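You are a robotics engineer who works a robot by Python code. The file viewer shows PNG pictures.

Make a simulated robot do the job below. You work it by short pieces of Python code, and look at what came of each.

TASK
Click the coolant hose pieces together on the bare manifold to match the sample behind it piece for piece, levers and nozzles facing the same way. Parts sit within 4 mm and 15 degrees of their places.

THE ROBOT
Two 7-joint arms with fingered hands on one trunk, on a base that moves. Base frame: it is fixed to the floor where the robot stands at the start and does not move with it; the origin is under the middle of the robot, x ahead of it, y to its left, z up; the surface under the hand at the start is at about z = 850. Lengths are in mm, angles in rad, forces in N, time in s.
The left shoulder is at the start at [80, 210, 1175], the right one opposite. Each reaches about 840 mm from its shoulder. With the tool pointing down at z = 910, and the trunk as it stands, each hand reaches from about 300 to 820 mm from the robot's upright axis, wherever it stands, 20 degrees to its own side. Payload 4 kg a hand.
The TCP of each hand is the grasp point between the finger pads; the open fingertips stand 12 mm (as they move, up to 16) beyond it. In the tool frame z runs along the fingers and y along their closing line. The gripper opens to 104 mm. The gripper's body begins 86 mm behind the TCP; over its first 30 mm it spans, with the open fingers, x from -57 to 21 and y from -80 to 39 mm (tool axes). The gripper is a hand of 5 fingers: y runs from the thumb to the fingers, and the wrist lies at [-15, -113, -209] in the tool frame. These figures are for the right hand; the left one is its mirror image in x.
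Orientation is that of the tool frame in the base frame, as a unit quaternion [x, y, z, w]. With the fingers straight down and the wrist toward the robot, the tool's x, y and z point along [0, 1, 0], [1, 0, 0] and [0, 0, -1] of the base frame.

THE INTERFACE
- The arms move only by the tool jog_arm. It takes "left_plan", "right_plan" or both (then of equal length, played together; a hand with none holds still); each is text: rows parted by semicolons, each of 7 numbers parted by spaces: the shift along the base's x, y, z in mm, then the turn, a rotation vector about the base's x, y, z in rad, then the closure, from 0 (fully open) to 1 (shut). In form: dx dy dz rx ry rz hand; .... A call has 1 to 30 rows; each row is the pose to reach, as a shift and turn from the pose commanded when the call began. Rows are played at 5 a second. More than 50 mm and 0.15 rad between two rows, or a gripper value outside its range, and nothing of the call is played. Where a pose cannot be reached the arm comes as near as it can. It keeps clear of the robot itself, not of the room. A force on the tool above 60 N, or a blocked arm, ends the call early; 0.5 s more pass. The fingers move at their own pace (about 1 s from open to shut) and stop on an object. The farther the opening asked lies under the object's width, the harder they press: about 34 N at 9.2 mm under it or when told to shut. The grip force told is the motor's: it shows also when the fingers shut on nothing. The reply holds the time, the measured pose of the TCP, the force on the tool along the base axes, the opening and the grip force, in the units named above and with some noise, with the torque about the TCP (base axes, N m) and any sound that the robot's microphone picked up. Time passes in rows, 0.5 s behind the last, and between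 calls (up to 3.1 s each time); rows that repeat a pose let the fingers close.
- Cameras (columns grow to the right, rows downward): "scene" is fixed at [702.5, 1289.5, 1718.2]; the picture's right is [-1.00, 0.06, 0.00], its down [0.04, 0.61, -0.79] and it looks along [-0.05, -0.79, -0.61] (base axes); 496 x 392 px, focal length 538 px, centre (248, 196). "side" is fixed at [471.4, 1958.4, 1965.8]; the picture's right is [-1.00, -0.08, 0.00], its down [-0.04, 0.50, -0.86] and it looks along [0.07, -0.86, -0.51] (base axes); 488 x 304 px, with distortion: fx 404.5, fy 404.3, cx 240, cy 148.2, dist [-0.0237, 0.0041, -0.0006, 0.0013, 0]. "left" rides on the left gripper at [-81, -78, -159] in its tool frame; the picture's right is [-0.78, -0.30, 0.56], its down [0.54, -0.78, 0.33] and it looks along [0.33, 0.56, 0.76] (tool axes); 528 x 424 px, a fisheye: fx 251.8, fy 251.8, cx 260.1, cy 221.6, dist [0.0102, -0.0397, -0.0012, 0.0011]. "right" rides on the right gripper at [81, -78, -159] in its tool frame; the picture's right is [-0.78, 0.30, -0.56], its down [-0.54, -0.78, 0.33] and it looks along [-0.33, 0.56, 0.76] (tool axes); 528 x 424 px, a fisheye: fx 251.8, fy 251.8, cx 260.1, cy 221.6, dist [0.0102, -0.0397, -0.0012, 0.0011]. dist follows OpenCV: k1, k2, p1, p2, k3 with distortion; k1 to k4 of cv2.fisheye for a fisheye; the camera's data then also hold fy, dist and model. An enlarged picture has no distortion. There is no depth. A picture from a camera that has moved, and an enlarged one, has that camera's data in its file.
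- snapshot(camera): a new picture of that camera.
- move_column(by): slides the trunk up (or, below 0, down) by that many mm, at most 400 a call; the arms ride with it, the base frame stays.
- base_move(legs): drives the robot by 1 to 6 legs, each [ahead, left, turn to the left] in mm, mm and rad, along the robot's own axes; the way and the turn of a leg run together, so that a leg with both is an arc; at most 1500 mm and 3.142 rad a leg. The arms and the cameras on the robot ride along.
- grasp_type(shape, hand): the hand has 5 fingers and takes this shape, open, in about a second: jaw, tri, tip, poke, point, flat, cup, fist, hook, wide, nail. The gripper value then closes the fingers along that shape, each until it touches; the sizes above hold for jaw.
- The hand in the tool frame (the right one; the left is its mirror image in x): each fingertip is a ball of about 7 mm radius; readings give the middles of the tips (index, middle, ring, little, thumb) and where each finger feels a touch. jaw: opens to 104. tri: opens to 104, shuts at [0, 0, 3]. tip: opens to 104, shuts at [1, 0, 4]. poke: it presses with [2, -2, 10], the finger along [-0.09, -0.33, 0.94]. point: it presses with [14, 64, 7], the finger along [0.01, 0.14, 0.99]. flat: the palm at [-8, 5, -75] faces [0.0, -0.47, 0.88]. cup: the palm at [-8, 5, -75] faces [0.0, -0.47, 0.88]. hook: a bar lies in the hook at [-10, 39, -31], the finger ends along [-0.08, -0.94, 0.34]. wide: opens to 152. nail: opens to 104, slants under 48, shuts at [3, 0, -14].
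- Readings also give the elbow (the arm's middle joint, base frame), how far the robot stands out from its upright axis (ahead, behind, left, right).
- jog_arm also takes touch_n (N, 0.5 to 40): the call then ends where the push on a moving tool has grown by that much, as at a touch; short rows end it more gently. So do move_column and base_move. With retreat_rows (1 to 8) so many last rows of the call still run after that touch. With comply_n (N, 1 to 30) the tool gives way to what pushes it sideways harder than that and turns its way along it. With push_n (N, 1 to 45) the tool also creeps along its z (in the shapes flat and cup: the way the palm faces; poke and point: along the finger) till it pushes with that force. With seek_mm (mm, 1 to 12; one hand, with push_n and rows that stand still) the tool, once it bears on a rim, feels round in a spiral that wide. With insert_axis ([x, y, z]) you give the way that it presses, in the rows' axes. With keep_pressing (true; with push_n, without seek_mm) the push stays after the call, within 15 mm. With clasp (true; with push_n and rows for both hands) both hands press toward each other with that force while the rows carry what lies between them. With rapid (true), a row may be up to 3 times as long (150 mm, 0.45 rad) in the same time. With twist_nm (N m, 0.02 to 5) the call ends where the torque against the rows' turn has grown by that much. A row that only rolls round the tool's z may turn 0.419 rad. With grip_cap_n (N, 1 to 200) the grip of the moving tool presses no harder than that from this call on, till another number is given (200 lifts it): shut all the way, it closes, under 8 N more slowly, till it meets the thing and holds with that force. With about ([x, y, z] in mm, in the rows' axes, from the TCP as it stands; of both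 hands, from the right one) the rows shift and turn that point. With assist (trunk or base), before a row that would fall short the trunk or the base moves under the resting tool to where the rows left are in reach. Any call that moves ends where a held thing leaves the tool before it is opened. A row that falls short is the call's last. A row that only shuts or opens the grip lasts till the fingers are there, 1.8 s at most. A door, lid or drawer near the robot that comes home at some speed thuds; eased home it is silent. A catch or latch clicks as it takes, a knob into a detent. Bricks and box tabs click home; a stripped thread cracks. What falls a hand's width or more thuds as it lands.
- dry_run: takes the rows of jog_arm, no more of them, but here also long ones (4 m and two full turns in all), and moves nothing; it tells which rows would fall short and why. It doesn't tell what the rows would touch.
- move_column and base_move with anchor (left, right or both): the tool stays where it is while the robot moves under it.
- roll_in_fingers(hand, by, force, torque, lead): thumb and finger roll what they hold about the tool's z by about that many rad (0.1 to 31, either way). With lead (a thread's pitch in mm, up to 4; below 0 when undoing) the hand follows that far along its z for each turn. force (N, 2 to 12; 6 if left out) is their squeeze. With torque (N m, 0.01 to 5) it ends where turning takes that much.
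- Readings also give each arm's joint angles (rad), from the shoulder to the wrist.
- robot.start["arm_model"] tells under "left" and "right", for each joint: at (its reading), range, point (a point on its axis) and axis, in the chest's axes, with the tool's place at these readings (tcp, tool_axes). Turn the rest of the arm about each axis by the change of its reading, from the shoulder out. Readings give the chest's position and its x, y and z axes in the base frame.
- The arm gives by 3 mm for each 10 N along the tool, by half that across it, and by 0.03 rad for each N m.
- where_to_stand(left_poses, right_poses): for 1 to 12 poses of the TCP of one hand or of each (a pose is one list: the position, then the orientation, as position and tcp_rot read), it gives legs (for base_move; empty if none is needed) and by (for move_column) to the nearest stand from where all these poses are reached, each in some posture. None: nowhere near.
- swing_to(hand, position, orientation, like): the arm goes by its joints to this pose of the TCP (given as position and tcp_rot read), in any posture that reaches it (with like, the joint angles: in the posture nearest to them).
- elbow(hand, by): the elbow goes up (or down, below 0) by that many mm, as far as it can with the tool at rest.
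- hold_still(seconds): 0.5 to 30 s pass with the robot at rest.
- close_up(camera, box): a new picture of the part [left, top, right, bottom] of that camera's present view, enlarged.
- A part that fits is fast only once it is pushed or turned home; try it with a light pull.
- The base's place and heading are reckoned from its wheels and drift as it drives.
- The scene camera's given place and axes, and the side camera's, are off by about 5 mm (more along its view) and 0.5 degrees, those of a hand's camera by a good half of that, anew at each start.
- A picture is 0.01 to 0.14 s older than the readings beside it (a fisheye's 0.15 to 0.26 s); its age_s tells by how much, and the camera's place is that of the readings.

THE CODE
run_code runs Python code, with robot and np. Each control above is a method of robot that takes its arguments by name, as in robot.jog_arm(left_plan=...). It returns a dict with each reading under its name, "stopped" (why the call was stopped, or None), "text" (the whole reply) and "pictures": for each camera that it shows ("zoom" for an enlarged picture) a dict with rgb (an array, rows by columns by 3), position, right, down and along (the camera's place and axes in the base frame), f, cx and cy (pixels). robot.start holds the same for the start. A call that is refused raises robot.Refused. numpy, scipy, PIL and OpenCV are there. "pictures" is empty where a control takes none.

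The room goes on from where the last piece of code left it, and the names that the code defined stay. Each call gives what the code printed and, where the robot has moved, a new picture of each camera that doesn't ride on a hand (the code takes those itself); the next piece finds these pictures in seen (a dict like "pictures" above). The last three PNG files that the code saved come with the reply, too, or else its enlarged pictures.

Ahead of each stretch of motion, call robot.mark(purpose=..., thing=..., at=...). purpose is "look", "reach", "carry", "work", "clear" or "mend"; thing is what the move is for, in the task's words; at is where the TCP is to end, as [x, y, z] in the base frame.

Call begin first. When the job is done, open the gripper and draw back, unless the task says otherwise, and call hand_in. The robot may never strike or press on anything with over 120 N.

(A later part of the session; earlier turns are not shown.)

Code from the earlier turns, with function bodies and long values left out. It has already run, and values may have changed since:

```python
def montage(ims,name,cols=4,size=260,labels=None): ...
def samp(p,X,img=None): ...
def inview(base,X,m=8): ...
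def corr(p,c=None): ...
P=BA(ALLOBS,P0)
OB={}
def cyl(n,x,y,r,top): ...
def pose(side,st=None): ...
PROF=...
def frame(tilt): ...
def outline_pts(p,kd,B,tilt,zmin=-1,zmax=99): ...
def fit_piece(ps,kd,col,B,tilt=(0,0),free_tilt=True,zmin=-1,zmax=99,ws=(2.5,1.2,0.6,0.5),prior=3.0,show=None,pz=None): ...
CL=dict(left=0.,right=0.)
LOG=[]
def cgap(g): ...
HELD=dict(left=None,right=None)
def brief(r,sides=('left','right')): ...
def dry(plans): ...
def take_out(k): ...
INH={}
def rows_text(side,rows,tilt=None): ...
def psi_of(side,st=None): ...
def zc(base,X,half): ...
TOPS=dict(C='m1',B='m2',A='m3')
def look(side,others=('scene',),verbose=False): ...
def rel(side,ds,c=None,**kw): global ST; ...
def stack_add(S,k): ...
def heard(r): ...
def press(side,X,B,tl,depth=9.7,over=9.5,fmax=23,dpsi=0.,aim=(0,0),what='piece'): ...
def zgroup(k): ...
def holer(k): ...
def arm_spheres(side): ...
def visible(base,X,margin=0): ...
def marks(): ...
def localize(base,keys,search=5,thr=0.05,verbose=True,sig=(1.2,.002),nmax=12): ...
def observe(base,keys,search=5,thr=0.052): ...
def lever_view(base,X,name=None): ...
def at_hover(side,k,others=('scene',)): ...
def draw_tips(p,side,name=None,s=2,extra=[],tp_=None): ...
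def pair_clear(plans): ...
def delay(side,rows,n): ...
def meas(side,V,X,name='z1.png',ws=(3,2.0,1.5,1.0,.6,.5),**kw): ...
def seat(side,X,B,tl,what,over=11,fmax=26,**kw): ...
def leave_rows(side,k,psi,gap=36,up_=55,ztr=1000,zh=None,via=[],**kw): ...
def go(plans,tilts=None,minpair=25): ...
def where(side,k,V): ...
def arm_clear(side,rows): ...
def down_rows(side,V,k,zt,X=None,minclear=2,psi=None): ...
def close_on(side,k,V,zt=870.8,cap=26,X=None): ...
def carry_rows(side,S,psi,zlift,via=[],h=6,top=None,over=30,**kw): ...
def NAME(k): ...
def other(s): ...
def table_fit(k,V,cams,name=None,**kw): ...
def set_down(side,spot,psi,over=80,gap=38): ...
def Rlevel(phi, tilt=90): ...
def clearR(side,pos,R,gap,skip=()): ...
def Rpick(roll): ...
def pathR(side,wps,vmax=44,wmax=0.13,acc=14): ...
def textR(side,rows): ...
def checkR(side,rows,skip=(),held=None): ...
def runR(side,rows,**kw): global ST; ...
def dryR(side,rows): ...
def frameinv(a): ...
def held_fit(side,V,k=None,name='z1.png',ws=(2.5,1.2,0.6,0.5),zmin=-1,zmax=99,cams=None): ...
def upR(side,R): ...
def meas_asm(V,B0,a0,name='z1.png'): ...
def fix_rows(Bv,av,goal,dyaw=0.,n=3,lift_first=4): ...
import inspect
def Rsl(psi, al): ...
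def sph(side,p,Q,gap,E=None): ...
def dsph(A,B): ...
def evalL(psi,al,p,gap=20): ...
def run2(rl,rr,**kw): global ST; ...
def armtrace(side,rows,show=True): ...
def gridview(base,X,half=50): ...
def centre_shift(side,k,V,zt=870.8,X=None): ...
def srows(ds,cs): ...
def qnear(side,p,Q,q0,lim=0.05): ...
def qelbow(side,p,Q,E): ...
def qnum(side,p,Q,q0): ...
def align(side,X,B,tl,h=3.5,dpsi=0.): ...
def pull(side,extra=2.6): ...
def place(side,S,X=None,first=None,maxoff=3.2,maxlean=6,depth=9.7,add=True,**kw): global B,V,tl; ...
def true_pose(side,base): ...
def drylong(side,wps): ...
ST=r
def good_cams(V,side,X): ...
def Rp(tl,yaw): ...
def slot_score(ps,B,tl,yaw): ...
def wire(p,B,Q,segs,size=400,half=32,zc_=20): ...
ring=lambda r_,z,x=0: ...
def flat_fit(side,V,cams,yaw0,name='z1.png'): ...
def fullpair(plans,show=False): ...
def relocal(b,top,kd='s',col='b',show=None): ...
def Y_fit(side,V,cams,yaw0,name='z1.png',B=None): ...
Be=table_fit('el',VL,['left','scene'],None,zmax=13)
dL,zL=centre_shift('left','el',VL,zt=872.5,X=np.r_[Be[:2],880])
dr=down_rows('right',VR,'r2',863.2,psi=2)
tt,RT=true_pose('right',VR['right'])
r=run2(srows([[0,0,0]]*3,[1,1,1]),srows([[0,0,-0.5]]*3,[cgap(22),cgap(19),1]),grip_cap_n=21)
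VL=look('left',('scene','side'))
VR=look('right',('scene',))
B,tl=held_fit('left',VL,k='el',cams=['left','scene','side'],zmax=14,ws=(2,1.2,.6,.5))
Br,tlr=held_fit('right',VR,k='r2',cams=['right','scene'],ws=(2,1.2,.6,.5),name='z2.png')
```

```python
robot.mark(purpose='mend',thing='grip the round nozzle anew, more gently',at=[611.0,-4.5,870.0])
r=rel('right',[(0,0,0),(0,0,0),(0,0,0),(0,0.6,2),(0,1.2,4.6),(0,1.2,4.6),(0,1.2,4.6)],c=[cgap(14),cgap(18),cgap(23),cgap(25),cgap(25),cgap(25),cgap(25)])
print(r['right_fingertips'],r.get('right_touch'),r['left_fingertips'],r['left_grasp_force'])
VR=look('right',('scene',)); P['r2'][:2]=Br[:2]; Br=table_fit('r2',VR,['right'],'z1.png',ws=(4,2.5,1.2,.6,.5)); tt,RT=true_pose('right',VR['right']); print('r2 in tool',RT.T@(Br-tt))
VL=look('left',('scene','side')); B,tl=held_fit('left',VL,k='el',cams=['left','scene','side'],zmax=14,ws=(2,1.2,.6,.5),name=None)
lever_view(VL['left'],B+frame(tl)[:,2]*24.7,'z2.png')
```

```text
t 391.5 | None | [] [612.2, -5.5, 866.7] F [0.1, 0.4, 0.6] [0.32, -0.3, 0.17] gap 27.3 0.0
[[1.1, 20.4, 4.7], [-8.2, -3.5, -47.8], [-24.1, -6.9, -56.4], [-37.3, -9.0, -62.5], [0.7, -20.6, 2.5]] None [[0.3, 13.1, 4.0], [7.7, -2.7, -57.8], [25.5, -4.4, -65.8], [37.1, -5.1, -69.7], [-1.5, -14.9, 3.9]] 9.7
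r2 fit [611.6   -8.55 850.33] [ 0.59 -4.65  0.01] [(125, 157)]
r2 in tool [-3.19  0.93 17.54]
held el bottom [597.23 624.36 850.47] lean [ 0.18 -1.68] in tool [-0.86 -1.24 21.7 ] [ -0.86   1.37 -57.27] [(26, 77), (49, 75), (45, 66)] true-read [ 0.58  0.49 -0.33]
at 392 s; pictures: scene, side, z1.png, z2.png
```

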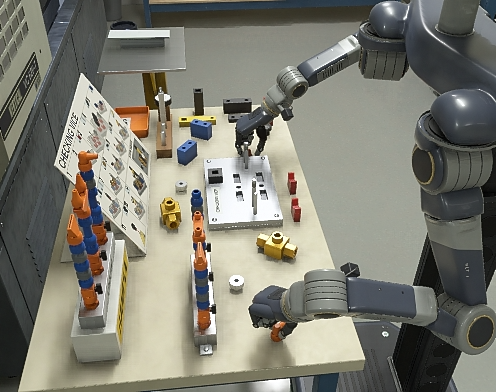

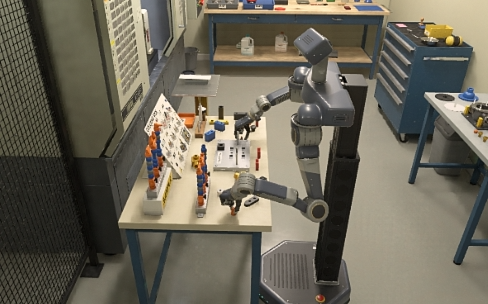

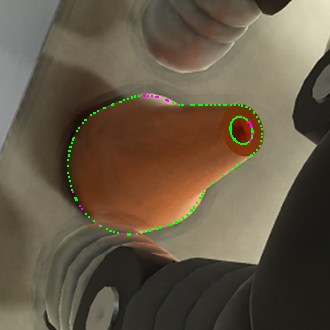

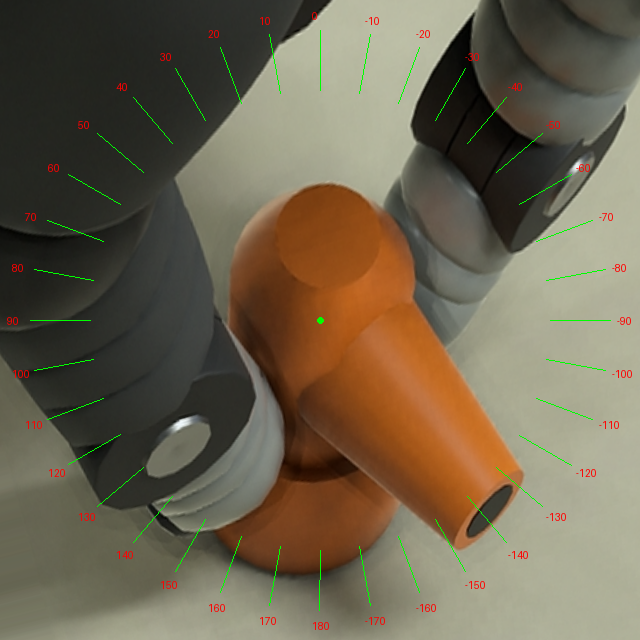

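```python
P['r2'][:2]=Br[:2]; t,R=pose('right'); d=R@np.array([-3.8,0.9,-1.8])
r=rel('right',[d]*4,c=[cgap(24),cgap(22),cgap(22),cgap(22)])
VR=look('right',('scene',)); Br=table_fit('r2',VR,['right'],None); tt,RT=true_pose('right',VR['right']); e=RT.T@(Br-tt); print('r2 in tool',e)
d=RT@np.array([e[0]-0.7 if abs(e[0]-0.7)>0.6 else 0,0,e[2]-19.5 if abs(e[2]-19.5)>1 else 0]); n=2 if np.linalg.norm(d)>0 else 0
r=rel('right',[d]*(n+3),c=[cgap(22)]*n+[cgap(17),cgap(13),1],grip_cap_n=10)
print(d,r['right_fingertips'],r.get('right_touch'))
VR=look('right',('scene',)); INH['right']=(np.array([0.6,0,19.5]),np.array([0,0,-1.])); Br,tlr=held_fit('right',VR,k='r2',cams=['right','scene'],ws=(2,1.2,.6,.5),name='z2.png')
```

```text
t 392.7 | None | [] [612.1, -7.6, 868.9] F [0.6, 0.2, -0.4] [-0.01, -0.1, -0.03] gap 24.3 0.1
r2 fit [611.44  -8.75 850.33] [-0.16 -0.2   0.  ] [(106, 158)]
r2 in tool [ 0.04 -0.34 19.42]
t 394.6 | None | [] [612.1, -7.9, 869.4] F [0.1, 0.2, 0.1] [-0.24, -0.04, 0.4] gap 16.0 10.0
[ 0.03 -0.66  0.  ] [[0.8, 11.9, 2.9], [-8.1, -2.7, -53.9], [-25.3, -7.2, -61.0], [-36.2, -7.8, -67.5], [0.6, -12.8, 2.4]] [[0.4, 6.4, 4.2], None, None, None, [0.8, -7.5, 2.6]]
held r2 bottom [611.16  -8.42 850.67] lean [ 0.6  -0.21] in tool [ 0.65 -0.51 19.55] [ -0.58   0.76 -57.29] [(99, 158), (45, 156)] true-read [-0.46 -1.04  0.82]
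at 395 s; pictures: scene, side, z2.png
```

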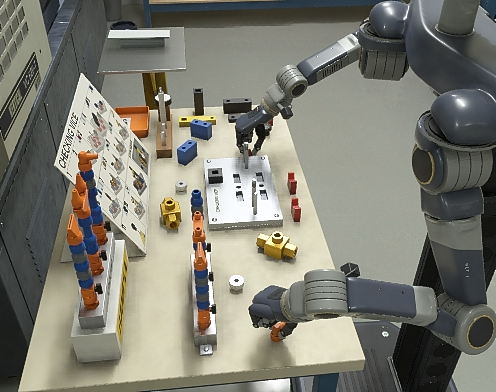

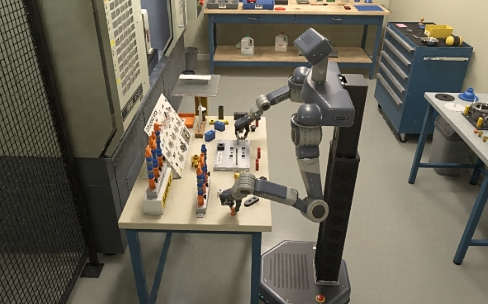

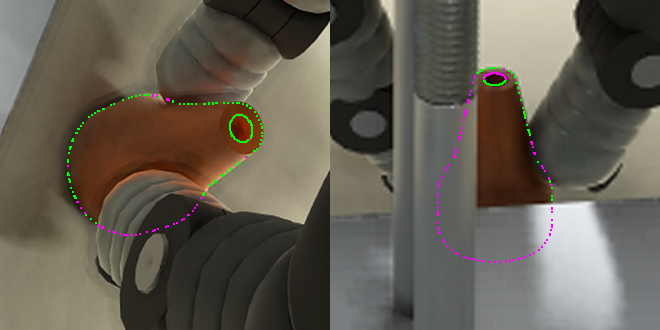

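```python
take_out('r2'); HELD['right']=('r2',19.5,10); INH['right']=(np.array([0.8,-0.5,19.6]),np.array([-0.005,0.02,-1.]))
X=P['tYp']
cr,tlR=carry_rows('right','B',3,985,via=[(np.array([700,150,1090.]),3,None,60),(np.array([745,430,1128.]),3,None,50)],h=6,top=X,over=22)
cr[-5:,:3]+=[0.8,-0.3,0]
print(fullpair({'right':cr}))
r=go({'right':cr},{'right':tlR}); print(r['right_fingertips'],r.get('right_touch'))
TOPS['Ym']='tYm'
V=look('right',('scene','side','left')); print([o[1] for o in V['right']['obs']]); B,tl=meas('right',V,X)
```

```text
right carry ((np.float64(16.1), 'StYp', 19), (np.float64(5.1), 'StYp', 19)) ((156, 'st1'), array([ 588.,  230., 1323.])) 23
[310, 310, 310, 310, 310, 310, 310, 310, 310, 310, 310, 300, 287, 275, 248, 222, 196, 175, 158, 153, 153, 153, 153] {'left': [272.0, 686.0, 951.0], 'right': [579.0, 233.0, 1344.0]}
153
pair 152.6 ['every row is in reach']
t 400.1 stopped None ["right joints allow a turn about the tool's z of: [1.047, -2.094]"]
  right [741.4, 548.3, 1100.0] psi 3.1 lean [-0.81 -0.02] F [-0.2, 0.0, -0.6] T [-0.01, 0.0, 0.01] gap 14.5 grip 10.1 elbow [599.5, 224.8, 1283.2] q [-0.33  1.78 -1.57  1.09  1.11 -1.53  1.36]
[[1.1, 10.9, 2.4], [-7.8, -2.0, -59.8], [-24.7, -3.8, -66.1], [-36.9, -5.2, -70.7], [-0.1, -12.8, 1.7]] [[-0.2, 7.1, 3.9], None, None, None, [0.6, -7.0, 3.5]]
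['xcl1', 'xph1', 'xgn']
held r2 bottom [ 740.69  548.09 1081.98] lean [0.51 0.66] in tool [-0.03 -0.27 18.89] [  0.67   1.31 -57.28] [(96, 159), (102, 156), (93, 153)] true-read [-0.69 -0.19  0.88]
['right', 'scene', 'side'] offset [-0.4  -0.71  7.28]
at 400 s; pictures: scene, side, z1.png
```

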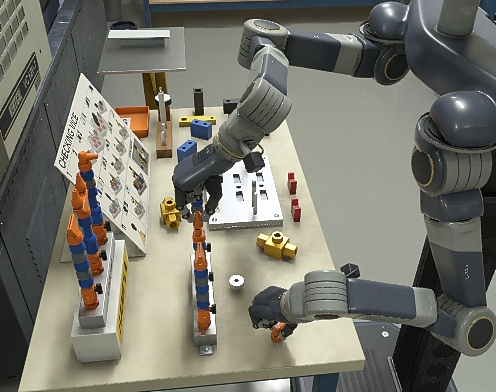

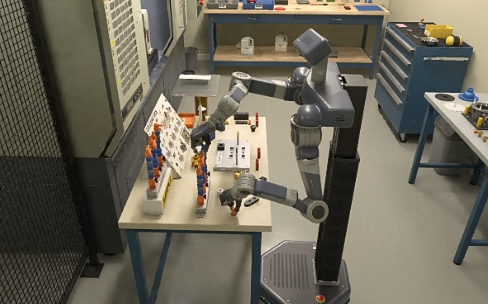

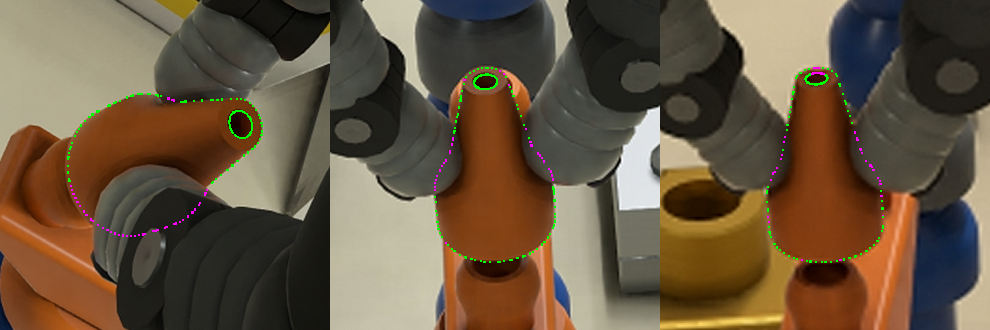

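```python
def press_staged(side,X,B,tl,what,depth,over=6.5,fmax=20,**kw):
    r=press(side,X,B,tl,depth=depth,over=over,fmax=fmax,what=what,**kw)
    while 'snap' not in heard(r) and 'pop' not in heard(r) and not r['stopped'] and r[side+'_wrist_force'][2]<fmax-2 and r[side+'_grasp_force']>3 and over<14:
        r=rel(side,[(0,0,-1.2),(0,0,-2.2),(0,0,-2.2)]); over+=2.2; print('   ',np.array(r[side+'_fingertips'])[[0,4]].tolist())
    return r
r=press_staged('right',X,B,tl,'round nozzle',6.3)
V=look('right',('scene','side','left')); B,tl=meas('right',V,X)
```

```text
press None | heard: snap | pos [741.2, 548.9, 1086.3] home z 1086.4 F [-0.7, 1.3, 9.9] gap 15.1 9.3 [[0.9, 7.6, 4.0], None, None, None, [0.7, -6.8, 2.4]]
held r2 bottom [ 741.45  550.55 1067.8 ] lean [ 1.35 -7.31] in tool [ 2.47 -1.37 19.53] [ -6.81   2.77 -56.82] [(59, 157), (117, 157), (90, 155), (14, 138)] true-read [ 1.14 -0.97  1.04]
['right', 'scene', 'side', 'left'] offset [ 0.36  1.74 -6.9 ]
at 402 s; pictures: scene, side, z1.png
```

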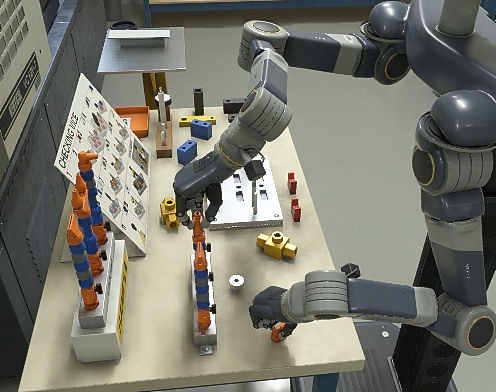

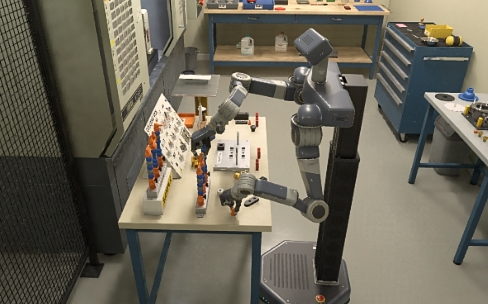

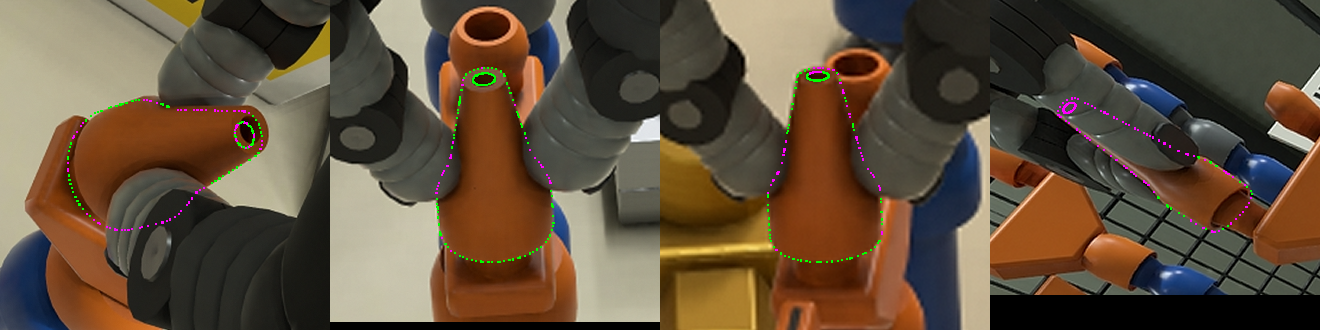

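```python
ok=pull('right',extra=1.8); print(ST['right_fingertips'],ST.get('right_touch'))
V=look('right',('scene','side','left'))
INH['right']=(np.array([0.5,-0.5,19.5]),np.array([0.0,0.02,-1.]))
B,tl=held_fit('right',V,cams=['right','scene','side'],ws=(2,1.2,.6,.5)); print(B-X,[o[1] for o in V['right']['obs']])
montage([zc(V['left'],np.r_[P['m2'][:2],1065],55)['rgb']],'z2.png',cols=1,size=600)
```

```text
t 403.7 | None | [] [741.6, 547.0, 1086.6] F [0.6, 0.2, 1.9] [0.22, 0.06, 1.32] gap 13.8 4.2
t 404.8 | None | [] [742.2, 547.5, 1088.0] F [-0.1, -0.2, -2.2] [0.27, -0.09, -1.37] gap 13.8 7.6
pull: rose 1.7, force -1.4 NOT SURE
[[0.7, 11.8, 3.6], [-8.6, -1.9, -56.6], [-24.0, -5.3, -64.9], [-36.7, -5.9, -69.4], [0.2, -12.9, 2.7]] [[0.1, 7.1, 5.0], None, None, None, [1.5, -6.8, 4.1]]
held r2 bottom [ 741.2   549.63 1067.97] lean [ 1.25 -6.74] in tool [ 2.16 -0.29 20.5 ] [ -6.59   2.09 -56.88] [(123, 157), (120, 157), (97, 155)] true-read [-1.03 -0.1   0.47]
[ 0.1   0.82 -6.73] ['tC6', 'xcl1', 'xph1', 'xgn']
at 405 s; pictures: scene, side, z1.png, z2.png
```

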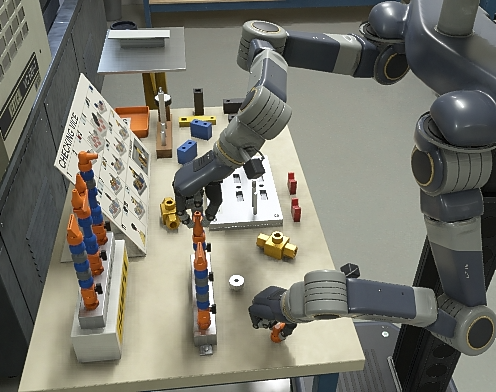

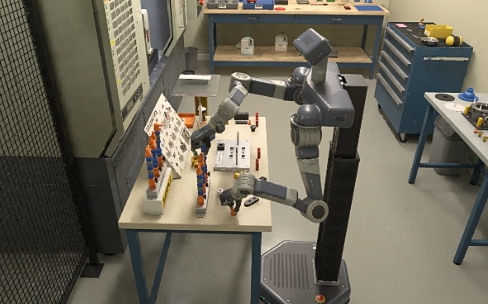

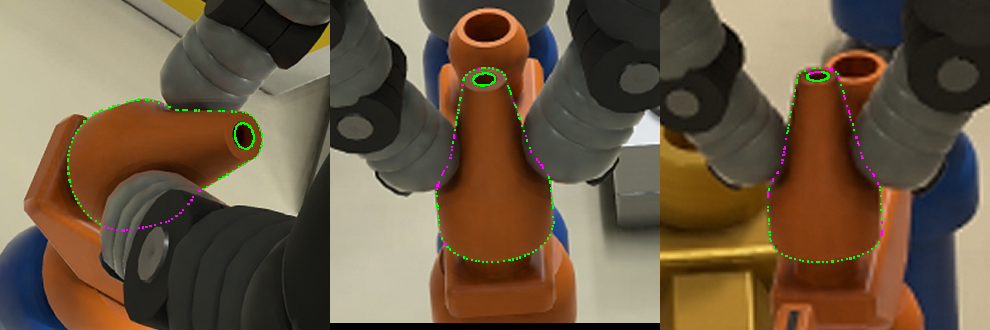

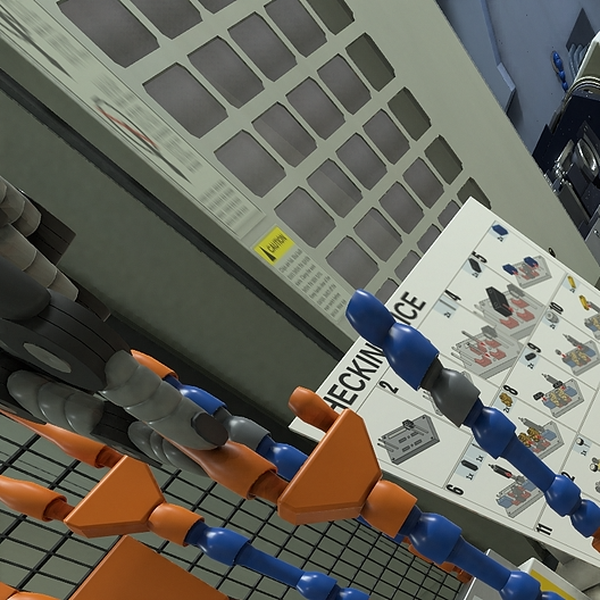

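```python
HELD['right']=None; cyl('StYp',*P['tYp'][:2],9.5,1079); cyl('StYp_',*P['tYp'][:2],5.5,1098)
take_out('el'); HELD['left']=('el',21.7,13); INH['left']=(np.array([-0.8,-1.3,21.7]),np.array([-0.005,0.03,-1.]))
lr=leave_rows('right','r1',65,gap=26,up_=35,ztr=985,via=[(np.array([745,420,1130.]),10,None,40),(np.array([660,0,1040.]),50,None,60)])
lr[0,4]=cgap(28)
cl_,tlL=carry_rows('left','C',-91,1000,via=[(np.array([660,520,1135.]),-85,None,50)],h=6,over=22)
print(arm_clear('right',lr))
for n in (4,7,9): print(n,len(lr),fullpair({'left':delay('left',cl_,n),'right':lr}),dry({'left':delay('left',cl_,n),'right':lr[:30]}))
```

```text
right to r1 (np.float64(9.5), 'StYp', 0) 28
left carry ((np.float64(17.1), 'SC_', 15), (np.float64(5.0), 'SC_', 12)) ((113, 'SAflat'), array([ 568.,  719., 1157.])) 16
((175, 'red4'), array([ 313., -133., 1120.]))
[145, 151, 169, 193, 214, 230, 244, 255, 249, 250, 261, 274, 281, 291, 310, 310, 310, 310, 310, 310, 310, 310, 310, 310, 310, 310, 310, 310] {'left': [568.0, 719.0, 1157.0], 'right': [308.0, -141.0, 1144.0]}
4 28 145 ['every row is in reach']
[145, 151, 169, 193, 220, 247, 269, 277, 292, 310, 310, 310, 310, 310, 310, 310, 310, 310, 310, 310, 310, 310, 310, 310, 310, 310, 310, 310] {'left': [568.0, 719.0, 1157.0], 'right': [308.0, -141.0, 1144.0]}
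7 28 145 ['every row is in reach']
[145, 151, 169, 193, 220, 247, 269, 277, 292, 310, 310, 310, 310, 310, 310, 310, 310, 310, 310, 310, 310, 310, 310, 310, 310, 310, 310, 310] {'left': [568.0, 719.0, 1157.0], 'right': [308.0, -141.0, 1144.0]}
9 28 145 ['every row is in reach']
at 405 s; pictures: scene, side
```

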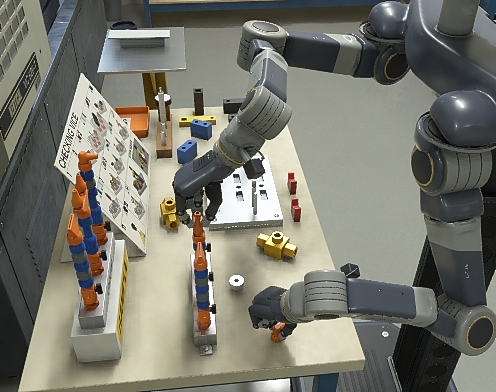

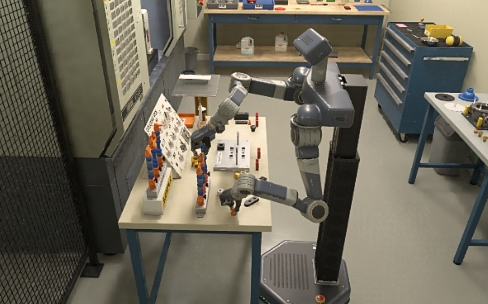

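```python
n=10; tlL[2]+=n
r=go({'left':delay('left',cl_,n),'right':lr},{'left':tlL}); print(r['left_fingertips'],r.get('left_touch'))
def disc(r_,L=26.0,h=24.7): return np.array([(L,r_*np.cos(a),h+r_*np.sin(a)) for a in np.linspace(0,2*np.pi,25)])
ELW=[ring(12,0),ring(5.2,29.6),disc(3.0),disc(4.8)]
def el_fit(side,V,cams,yaw0,name='z1.png'):
    B,tl=held_fit(side,V,k='el',cams=cams,zmax=22,ws=(3,2,1.2,.6,.5),name='z2.png'); ps=[zc(V[c],B+[0,0,18],42) for c in cams]
    def sc(y,h):
        Q=Rp(tl,y); p=ps[0]; f=lambda r_: samp(p,disc(r_,26.0,h)@Q.T+B); red=lambda c: ((c[:,0]-c[:,2])/(c.sum(1)+30.)).mean()
        return red(f(4.0))-0.5*red(f(2.2))-0.5*red(f(1.0))
    s,yaw,h=max((sc(y,h),y,h) for y in np.arange(yaw0-35,yaw0+35,1.) for h in np.arange(22,27.6,.5))
    montage([wire(p,B,Rp(tl,yaw),ELW,half=36,zc_=18) for p in ps],name,cols=len(ps),size=400); print('spout yaw',yaw,'h',h,'score %.2f'%s,'psi %.1f'%np.degrees(psi_of(side))); return B,tl,yaw
X=P['tC6']; V=look('left',('scene','side')); print([o[1] for o in V['left']['obs']]); relocal(V['left'],X)
cams=good_cams(V,'left',X+[0,0,10]); B,tl,yaw=el_fit('left',V,cams,183); print(cams,B-X)
sh=[]; B0=P['tYp']-[0,0,6.7]; ps=[zc(V[c],B0+[0,0,15],30) for c in ('left','scene','side') if visible(corr(V[c]),B0+[0,0,20])]
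Bn,tn,q=fit_piece(ps,'r','o',B0,show=sh,ws=(3,2,1.2,.6,.5)); print('nozzle',Bn-P['tYp'],np.degrees(tn),q); montage(sh,'z3.png',cols=3,size=330)
```

```text
pair 144.7 ['every row is in reach']
t 411.1 stopped None ["left joints allow a turn about the tool's z of: [1.047, -3.142]", "right joints allow a turn about the tool's z of: [3.142, -1.222]"]
  left [747.4, 439.0, 1106.8] psi -90.6 lean [0.24 1.6 ] F [-0.4, 0.2, 0.1] T [0.02, 0.03, -0.01] gap 14.7 grip 9.7 elbow [564.3, 732.1, 1159.4] q [ 0.52  1.4  -0.97  1.31  1.74 -1.63 -0.78]
  right [578.8, -215.9, 910.4] psi 65.0 lean [ 0.09 -0.14] F [0.2, 0.0, 0.1] T [0.01, 0.02, 0.0] gap 25.2 grip 0.1 elbow [311.5, -131.8, 1120.9] q [ 1.53  1.24 -1.29  0.82  1.77 -1.73 -1.84]
[[-1.4, 13.3, 4.6], [8.0, -2.2, -59.2], [25.5, -4.4, -65.8], [37.1, -5.1, -69.7], [-1.7, -14.5, 3.7]] [[-0.2, 8.1, 4.3], None, None, None, [0.1, -8.4, 2.7]]
['tYm', 'xwn', 'xcl1', 'xcl2', 'xbr1', 'xph1', 'xph2', 'xgn', 'xbb1a', 'xbb1b', 'xbb2b', 'xbb2a']
relocal left [0.01 0.18 0.  ] [(72, 166)]
held el bottom [ 745.64  438.66 1085.12] lean [0.83 4.52] in tool [ 0.29 -1.58 21.16] [  0.53  -2.89 -57.22] [(36, 77), (52, 77)] true-read [-1.97 -1.31 -0.48]
spout yaw 187.0 h 23.0 score 0.23 psi -90.6
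['left', 'side'] [-0.68 -3.25  7.04]
nozzle [-0.05  0.31 -6.89] [ 0.95 -6.07] [(117, 168), (133, 156), (114, 154)]
at 411 s; pictures: scene, side, z2.png, z1.png, z3.png
```

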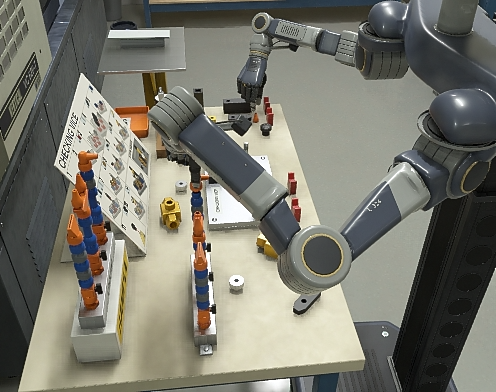

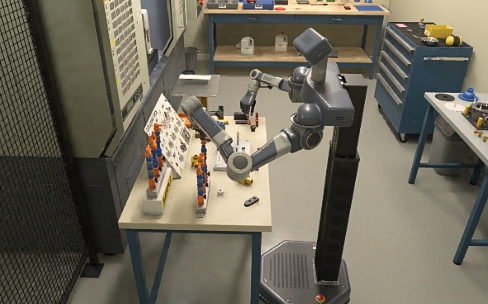

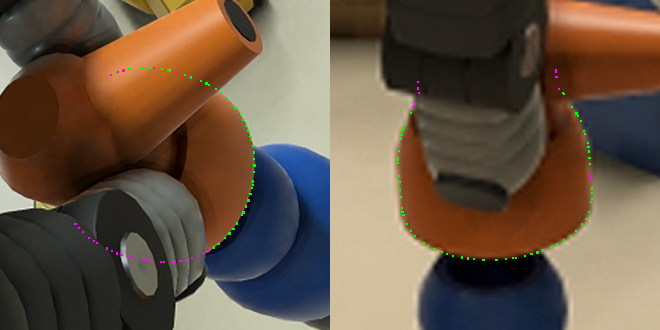

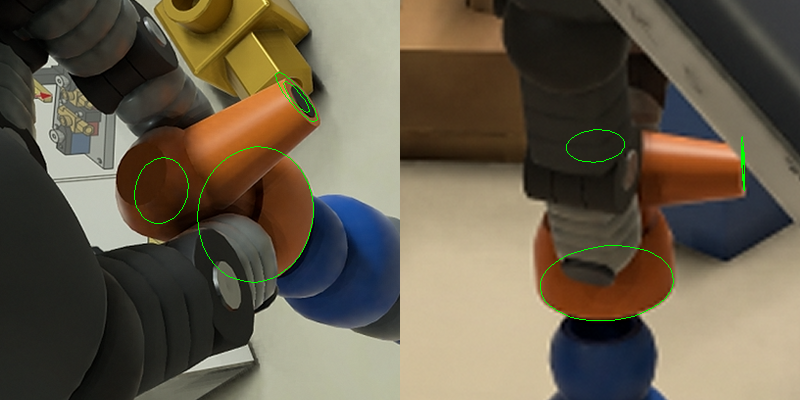

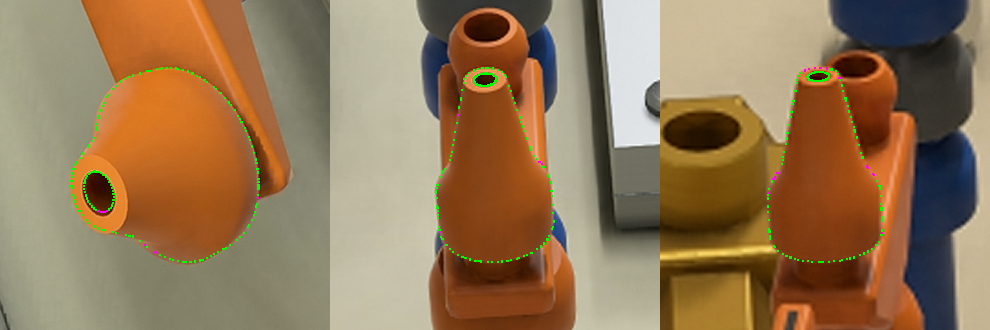

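```python
PROF['e']=[(12.0,0),(12.3,1.2),(12.35,4),(12.3,8.2),(11.7,11.2),(10.65,13.4),(10.1,14.8),(8.9,14.9),(8.9,22)]+[(float(np.sqrt(8.9**2-d**2)),26.8+d) for d in np.linspace(0,7.2,9)]
ELW=[ring(12,0),ring(5.2,34),disc(3.0),disc(4.8)]
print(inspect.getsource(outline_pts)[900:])
def el_fit(side,V,cams,yaw0,name='z1.png'):
    B,tl=held_fit(side,V,k='el',cams=cams,ws=(3,2,1.2,.6,.5),name='z2.png'); ps=[zc(V[c],B+[0,0,18],42) for c in cams]
    def sc(y,h):
        Q=Rp(tl,y); p=ps[0]; f=lambda r_: samp(p,disc(r_,26.0,h)@Q.T+B); red=lambda c: ((c[:,0]-c[:,2])/(c.sum(1)+30.)).mean()
        return red(f(4.0))-0.5*red(f(2.2))-0.5*red(f(1.0))
    s,yaw,h=max((sc(y,h),y,h) for y in np.arange(yaw0-35,yaw0+35,1.) for h in np.arange(22,27.6,.5))
    montage([wire(p,B,Rp(tl,yaw),ELW,half=36,zc_=18) for p in ps],name,cols=len(ps),size=400); print('spout yaw',yaw,'h',h,'score %.2f'%s,'psi %.1f'%np.degrees(psi_of(side))); return B,tl,yaw
INH['left']=(INH['left'][0],np.array([0,0.0,-1.]))
cams=['left','side','scene']; B,tl,yaw=el_fit('left',V,cams,183); print(B-X)
```

```text
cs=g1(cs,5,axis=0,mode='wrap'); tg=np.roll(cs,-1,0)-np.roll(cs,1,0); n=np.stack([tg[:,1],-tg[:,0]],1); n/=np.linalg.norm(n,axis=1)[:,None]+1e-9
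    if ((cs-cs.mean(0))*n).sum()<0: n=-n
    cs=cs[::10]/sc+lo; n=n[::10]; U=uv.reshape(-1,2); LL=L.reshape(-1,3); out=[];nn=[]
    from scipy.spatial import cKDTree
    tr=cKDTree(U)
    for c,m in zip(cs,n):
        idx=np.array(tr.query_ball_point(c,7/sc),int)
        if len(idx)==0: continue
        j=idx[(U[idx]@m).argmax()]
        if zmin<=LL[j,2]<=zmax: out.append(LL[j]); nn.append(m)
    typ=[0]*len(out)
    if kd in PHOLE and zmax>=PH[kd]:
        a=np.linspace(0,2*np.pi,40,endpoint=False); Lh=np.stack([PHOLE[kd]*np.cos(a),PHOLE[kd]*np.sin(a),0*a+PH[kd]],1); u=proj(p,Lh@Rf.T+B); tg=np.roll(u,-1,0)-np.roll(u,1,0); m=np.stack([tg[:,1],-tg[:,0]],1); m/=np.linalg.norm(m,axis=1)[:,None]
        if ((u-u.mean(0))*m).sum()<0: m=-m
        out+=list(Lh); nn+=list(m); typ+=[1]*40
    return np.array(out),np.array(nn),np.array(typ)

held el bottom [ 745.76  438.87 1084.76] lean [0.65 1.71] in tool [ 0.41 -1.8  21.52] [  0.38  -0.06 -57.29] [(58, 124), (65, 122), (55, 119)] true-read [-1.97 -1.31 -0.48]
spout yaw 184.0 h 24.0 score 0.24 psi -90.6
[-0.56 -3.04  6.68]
at 411 s; pictures: z2.png, z1.png
```

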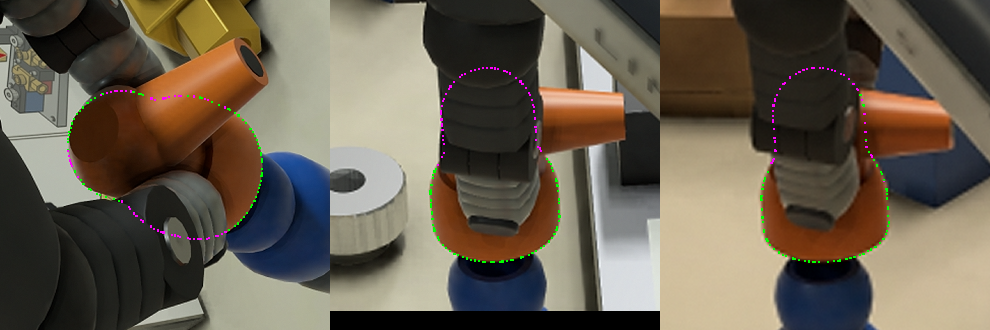

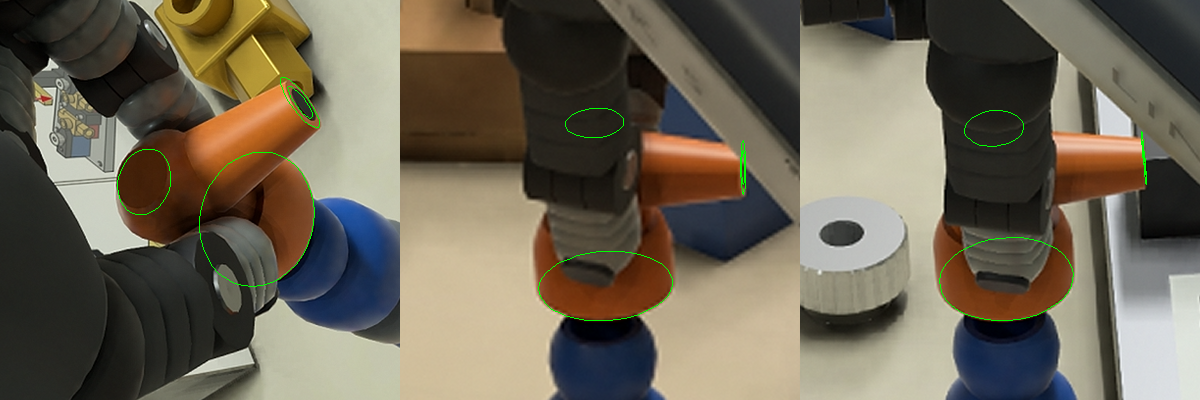

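```python
r=press('left',X,B,tl,depth=9.7,over=2.2,fmax=12,dpsi=-1.5,what='angled nozzle')
V=look('left',('scene','side')); B,tl,yaw=el_fit('left',V,cams,183); print(B-X,r['left_fingertips'])
```

```text
press None |  | pos [747.8, 441.7, 1092.5] home z 1090.4 F [-0.2, 1.1, 9.8] gap 14.3 21.1 [[-1.2, 9.1, 3.2], None, None, None, [0.1, -9.0, 3.2]]
held el bottom [ 747.26  441.32 1071.78] lean [-3.65 -1.29] in tool [ 1.13 -0.49 20.75] [ -3.06   1.47 -57.19] [(50, 125), (63, 123), (62, 120)] true-read [-1.88 -0.8   0.02]
spout yaw 149.0 h 27.0 score 0.29 psi -92.3
[ 0.94 -0.58 -6.3 ] [[-1.2, 12.2, 3.0], [7.5, -1.3, -57.6], [25.5, -4.4, -65.8], [37.1, -5.1, -69.7], [-1.0, -13.2, 3.2]]
at 413 s; pictures: scene, side, z2.png, z1.png
```

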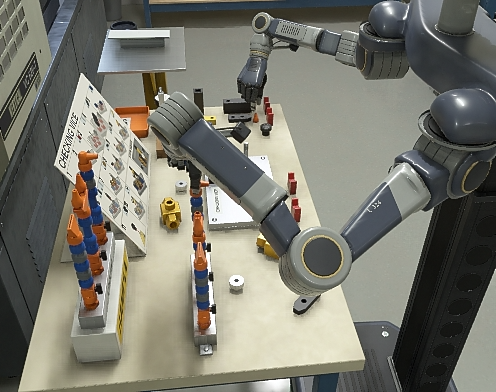

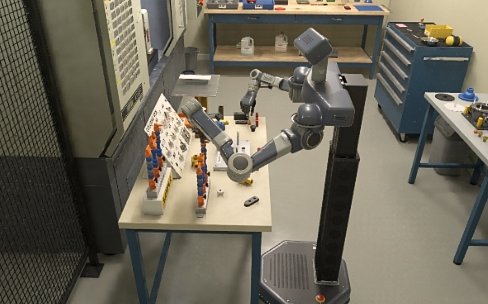

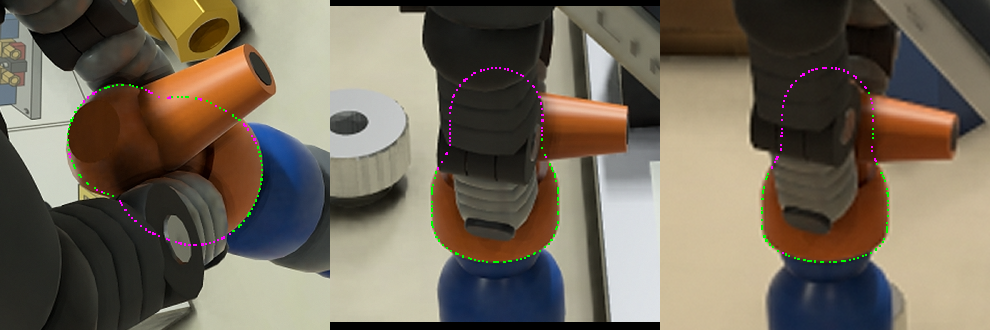

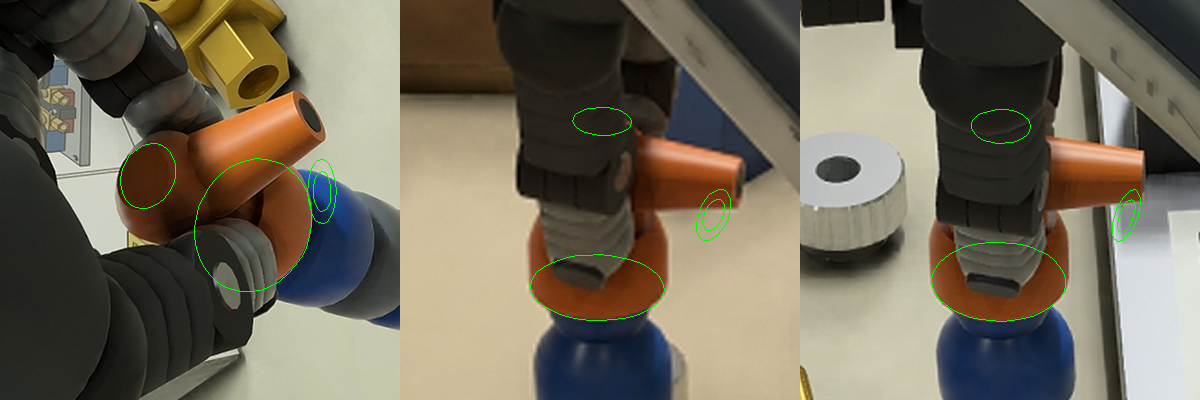

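```python
print([k for k in P], [ (k,np.round([float(x) for x in v[1:]])) for k,v in OB.items() if v[1]>850 and v[2]>380])
Xs=np.array([945,455,1150.])
ims=[zc(V[c],Xs,70)['rgb'] for c in ('scene','side','left') if inview(corr(V[c]),Xs,14)]
montage(ims,'z1.png',cols=len(ims),size=480)
```

```text
['Ya', 'Yb', 'b1', 'b2', 'b3', 'b4', 'b5', 'b6', 'b7', 'b8', 'g1', 'g2', 'g3', 'l1', 'l2', 'm1', 'm2', 'm3', 'r1', 'r2', 'v1', 'v2', 'v3', 'flat', 'el', 'Y', 'v0', 'l0', 'tB1', 'xwn', 'xcl1', 'xcl2', 'xbr2', 'xbr1', 'xgn', 'xbb1a', 'xbb1b', 'xbb2a', 'xbb2b', 'xbar', 'xph1', 'xph2', 'tA1', 'tA2', 'tC1', 'tC2', 'tB2', 'tC3', 'tA3', 'tB3', 'tA4', 'tC4', 'tB4', 'tC5', 'tA5', 'tA6', 'tC6', 'tYp', 'tYm'] [('ped', array([942., 537.,  38., 125., 930.,   0.])), ('sman', array([942., 537.,  21., 113., 965.,   0.])), ('sA', array([ 938.,  622.,   13.,   13., 1184.,    0.])), ('sAl', array([ 919.,  621.,    7.,    7., 1013.,    0.])), ('sB', array([ 942.,  537.,   13.,   13., 1184.,    0.])), ('sBl', array([ 923.,  536.,    7.,    7., 1013.,    0.])), ('sC', array([ 946.,  452.,   13.,   13., 1184.,    0.])), ('sCl', array([ 927.,  451.,    7.,    7., 1013.,    0.]))]
at 413 s; pictures: z1.png
```

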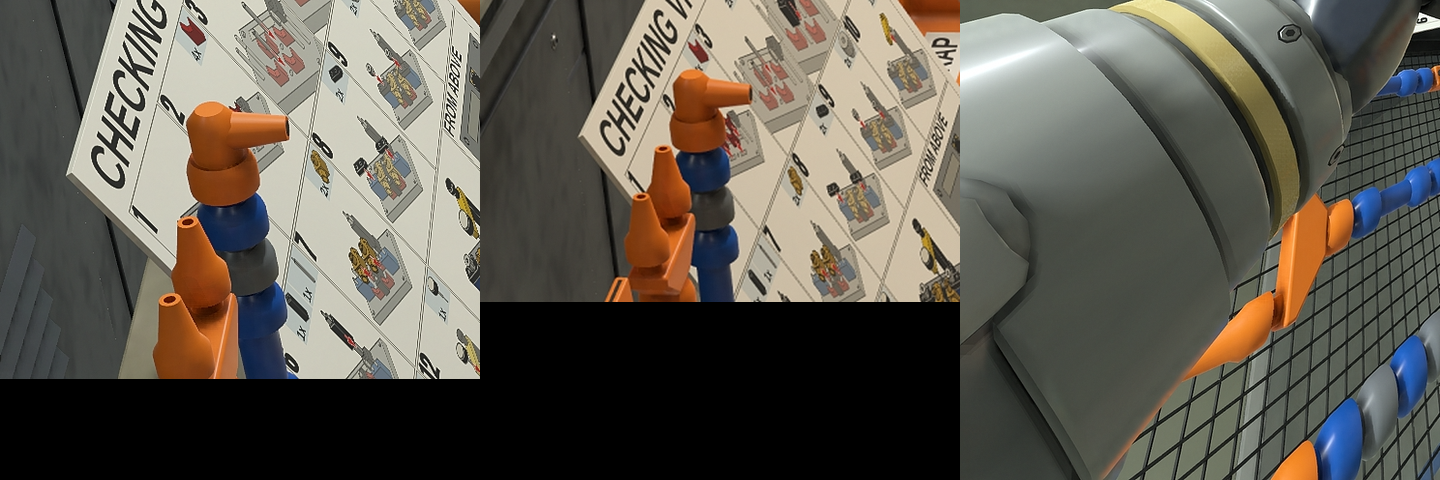

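```python
sh=[]; Xs=np.array([946,452,1146.])
ps=[zc(V[c],Xs+[0,0,5],36) for c in ('scene','side')]
Be_,_,q=fit_piece(ps,'e','o',Xs,free_tilt=False,show=sh,ws=(5,3,2,1.2,.6,.5)); print(Be_,q)
Bs_,_,q=fit_piece(ps,'s','b',Be_-[0,0,20.5],free_tilt=False,show=sh,ws=(2,1.2,.6,.5),zmax=16); print(Bs_,q,Be_-Bs_)
ps=[zc(V[c],B+[0,0,0],36) for c in ('scene','side')]
Bs2,_,q=fit_piece(ps,'s','b',P['tC6']-[0,0,30.2],free_tilt=False,show=sh,ws=(2,1.2,.6,.5),zmax=16); print(Bs2,q,B-Bs2)
montage(sh,'z1.png',cols=3,size=330)
```

```text
[ 946.24  452.05 1148.36] [(98, 123), (84, 121)]
[ 946.15  451.99 1127.91] [(49, 77), (45, 75)] [ 0.09  0.06 20.45]
[ 746.89  441.52 1047.92] [(72, 75), (59, 73)] [ 0.38 -0.2  23.86]
at 413 s; pictures: z1.png
```

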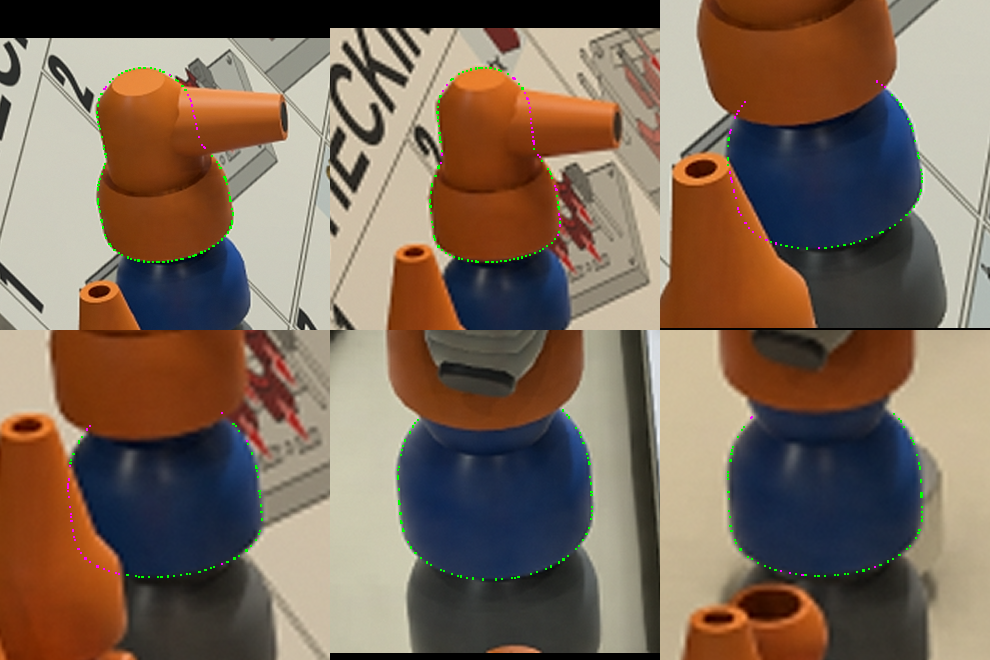

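```python
def el_fit(side,V,cams,yaw0,name='z1.png'):
    B,tl=held_fit(side,V,k='el',cams=cams,ws=(3,2,1.2,.6,.5),name=None); ps=[zc(V[c],B+[0,0,18],42) for c in cams]
    def sc(y,h):
        Q=Rp(tl,y); p=ps[0]; f=lambda r_: samp(p,disc(r_,26.0,h)@Q.T+B); red=lambda c: np.clip((c[:,0]-c[:,2])/(c.sum(1)+30.),0,1).mean()
        return red(f(4.0))-0.5*red(f(2.2))-0.5*red(f(1.0))
    s,yaw,h=max((sc(y,h),y,h) for y in np.arange(yaw0-25,yaw0+25,1.) for h in np.arange(23,26.1,.5))
    montage([wire(p,B,Rp(tl,yaw),ELW,half=36,zc_=18) for p in ps],name,cols=len(ps),size=400); print('spout yaw',yaw,'h',h,'score %.2f'%s,'psi %.1f'%np.degrees(psi_of(side))); return B,tl,yaw
B,tl,yaw=el_fit('left',V,cams,180,name='z2.png'); print(B-X)
t,R=pose('left'); rv=np.array([tl[1],-tl[0],0])+[0,0,np.radians(np.clip(183-yaw,-10,10))]
d=np.r_[-(B-X)[:2]-tl*21,0]; print(np.degrees(rv),d)
rows=['%.2f %.2f %.2f %.4f %.4f %.4f 1'%(*(d*f+[0,0,z]),*(rv*f)) for f,z in ((0.3,2.5),(0.7,3.0),(1,2.5),(1,1),(1,0),(1,0),(1,0))]
r=robot.jog_arm(left_plan='; '.join(rows)); ST=r; LOG.append({k:v for k,v in r.items() if k!='pictures'}); brief(r,('left',)); print(r['left_fingertips'])
V=look('left',('scene','side')); B,tl,yaw=el_fit('left',V,cams,183); print(B-X)
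```

```text
held el bottom [ 747.07  441.63 1072.17] lean [-2.52 -0.12] in tool [ 0.93 -0.79 20.36] [ -1.98   0.25 -57.26] [(51, 124), (64, 122), (66, 119)] true-read [-1.88 -0.8   0.02]
spout yaw 178.0 h 24.5 score 0.21 psi -92.3
[ 0.75 -0.27 -5.91]
[-0.12  2.52  5.  ] [0.18 0.32 0.  ]
t 414.9 stopped None ["left joints allow a turn about the tool's z of: [1.047, -3.316]"]
  left [748.1, 442.0, 1092.2] psi -87.4 lean [2.06 0.16] F [0.2, 0.3, 9.7] T [-0.03, 0.01, -0.02] gap 14.3 grip 21.1 elbow [562.2, 729.9, 1153.2] q [ 0.52  1.38 -0.99  1.31  1.7  -1.63 -0.74]
[[-1.2, 12.2, 3.0], [7.5, -1.3, -57.6], [25.5, -4.4, -65.8], [37.1, -5.1, -69.7], [-0.1, -13.6, 3.3]]
held el bottom [ 747.43  441.76 1071.9 ] lean [-1.73  0.45] in tool [ 1.65 -0.06 20.22] [ -3.69  -0.6  -57.17] [(55, 124), (68, 123), (67, 119)] true-read [-1.61 -0.37 -0.04]
spout yaw 176.0 h 26.0 score 0.22 psi -87.4
[ 1.1  -0.15 -6.18]
at 415 s; pictures: scene, side, z2.png, z1.png
```

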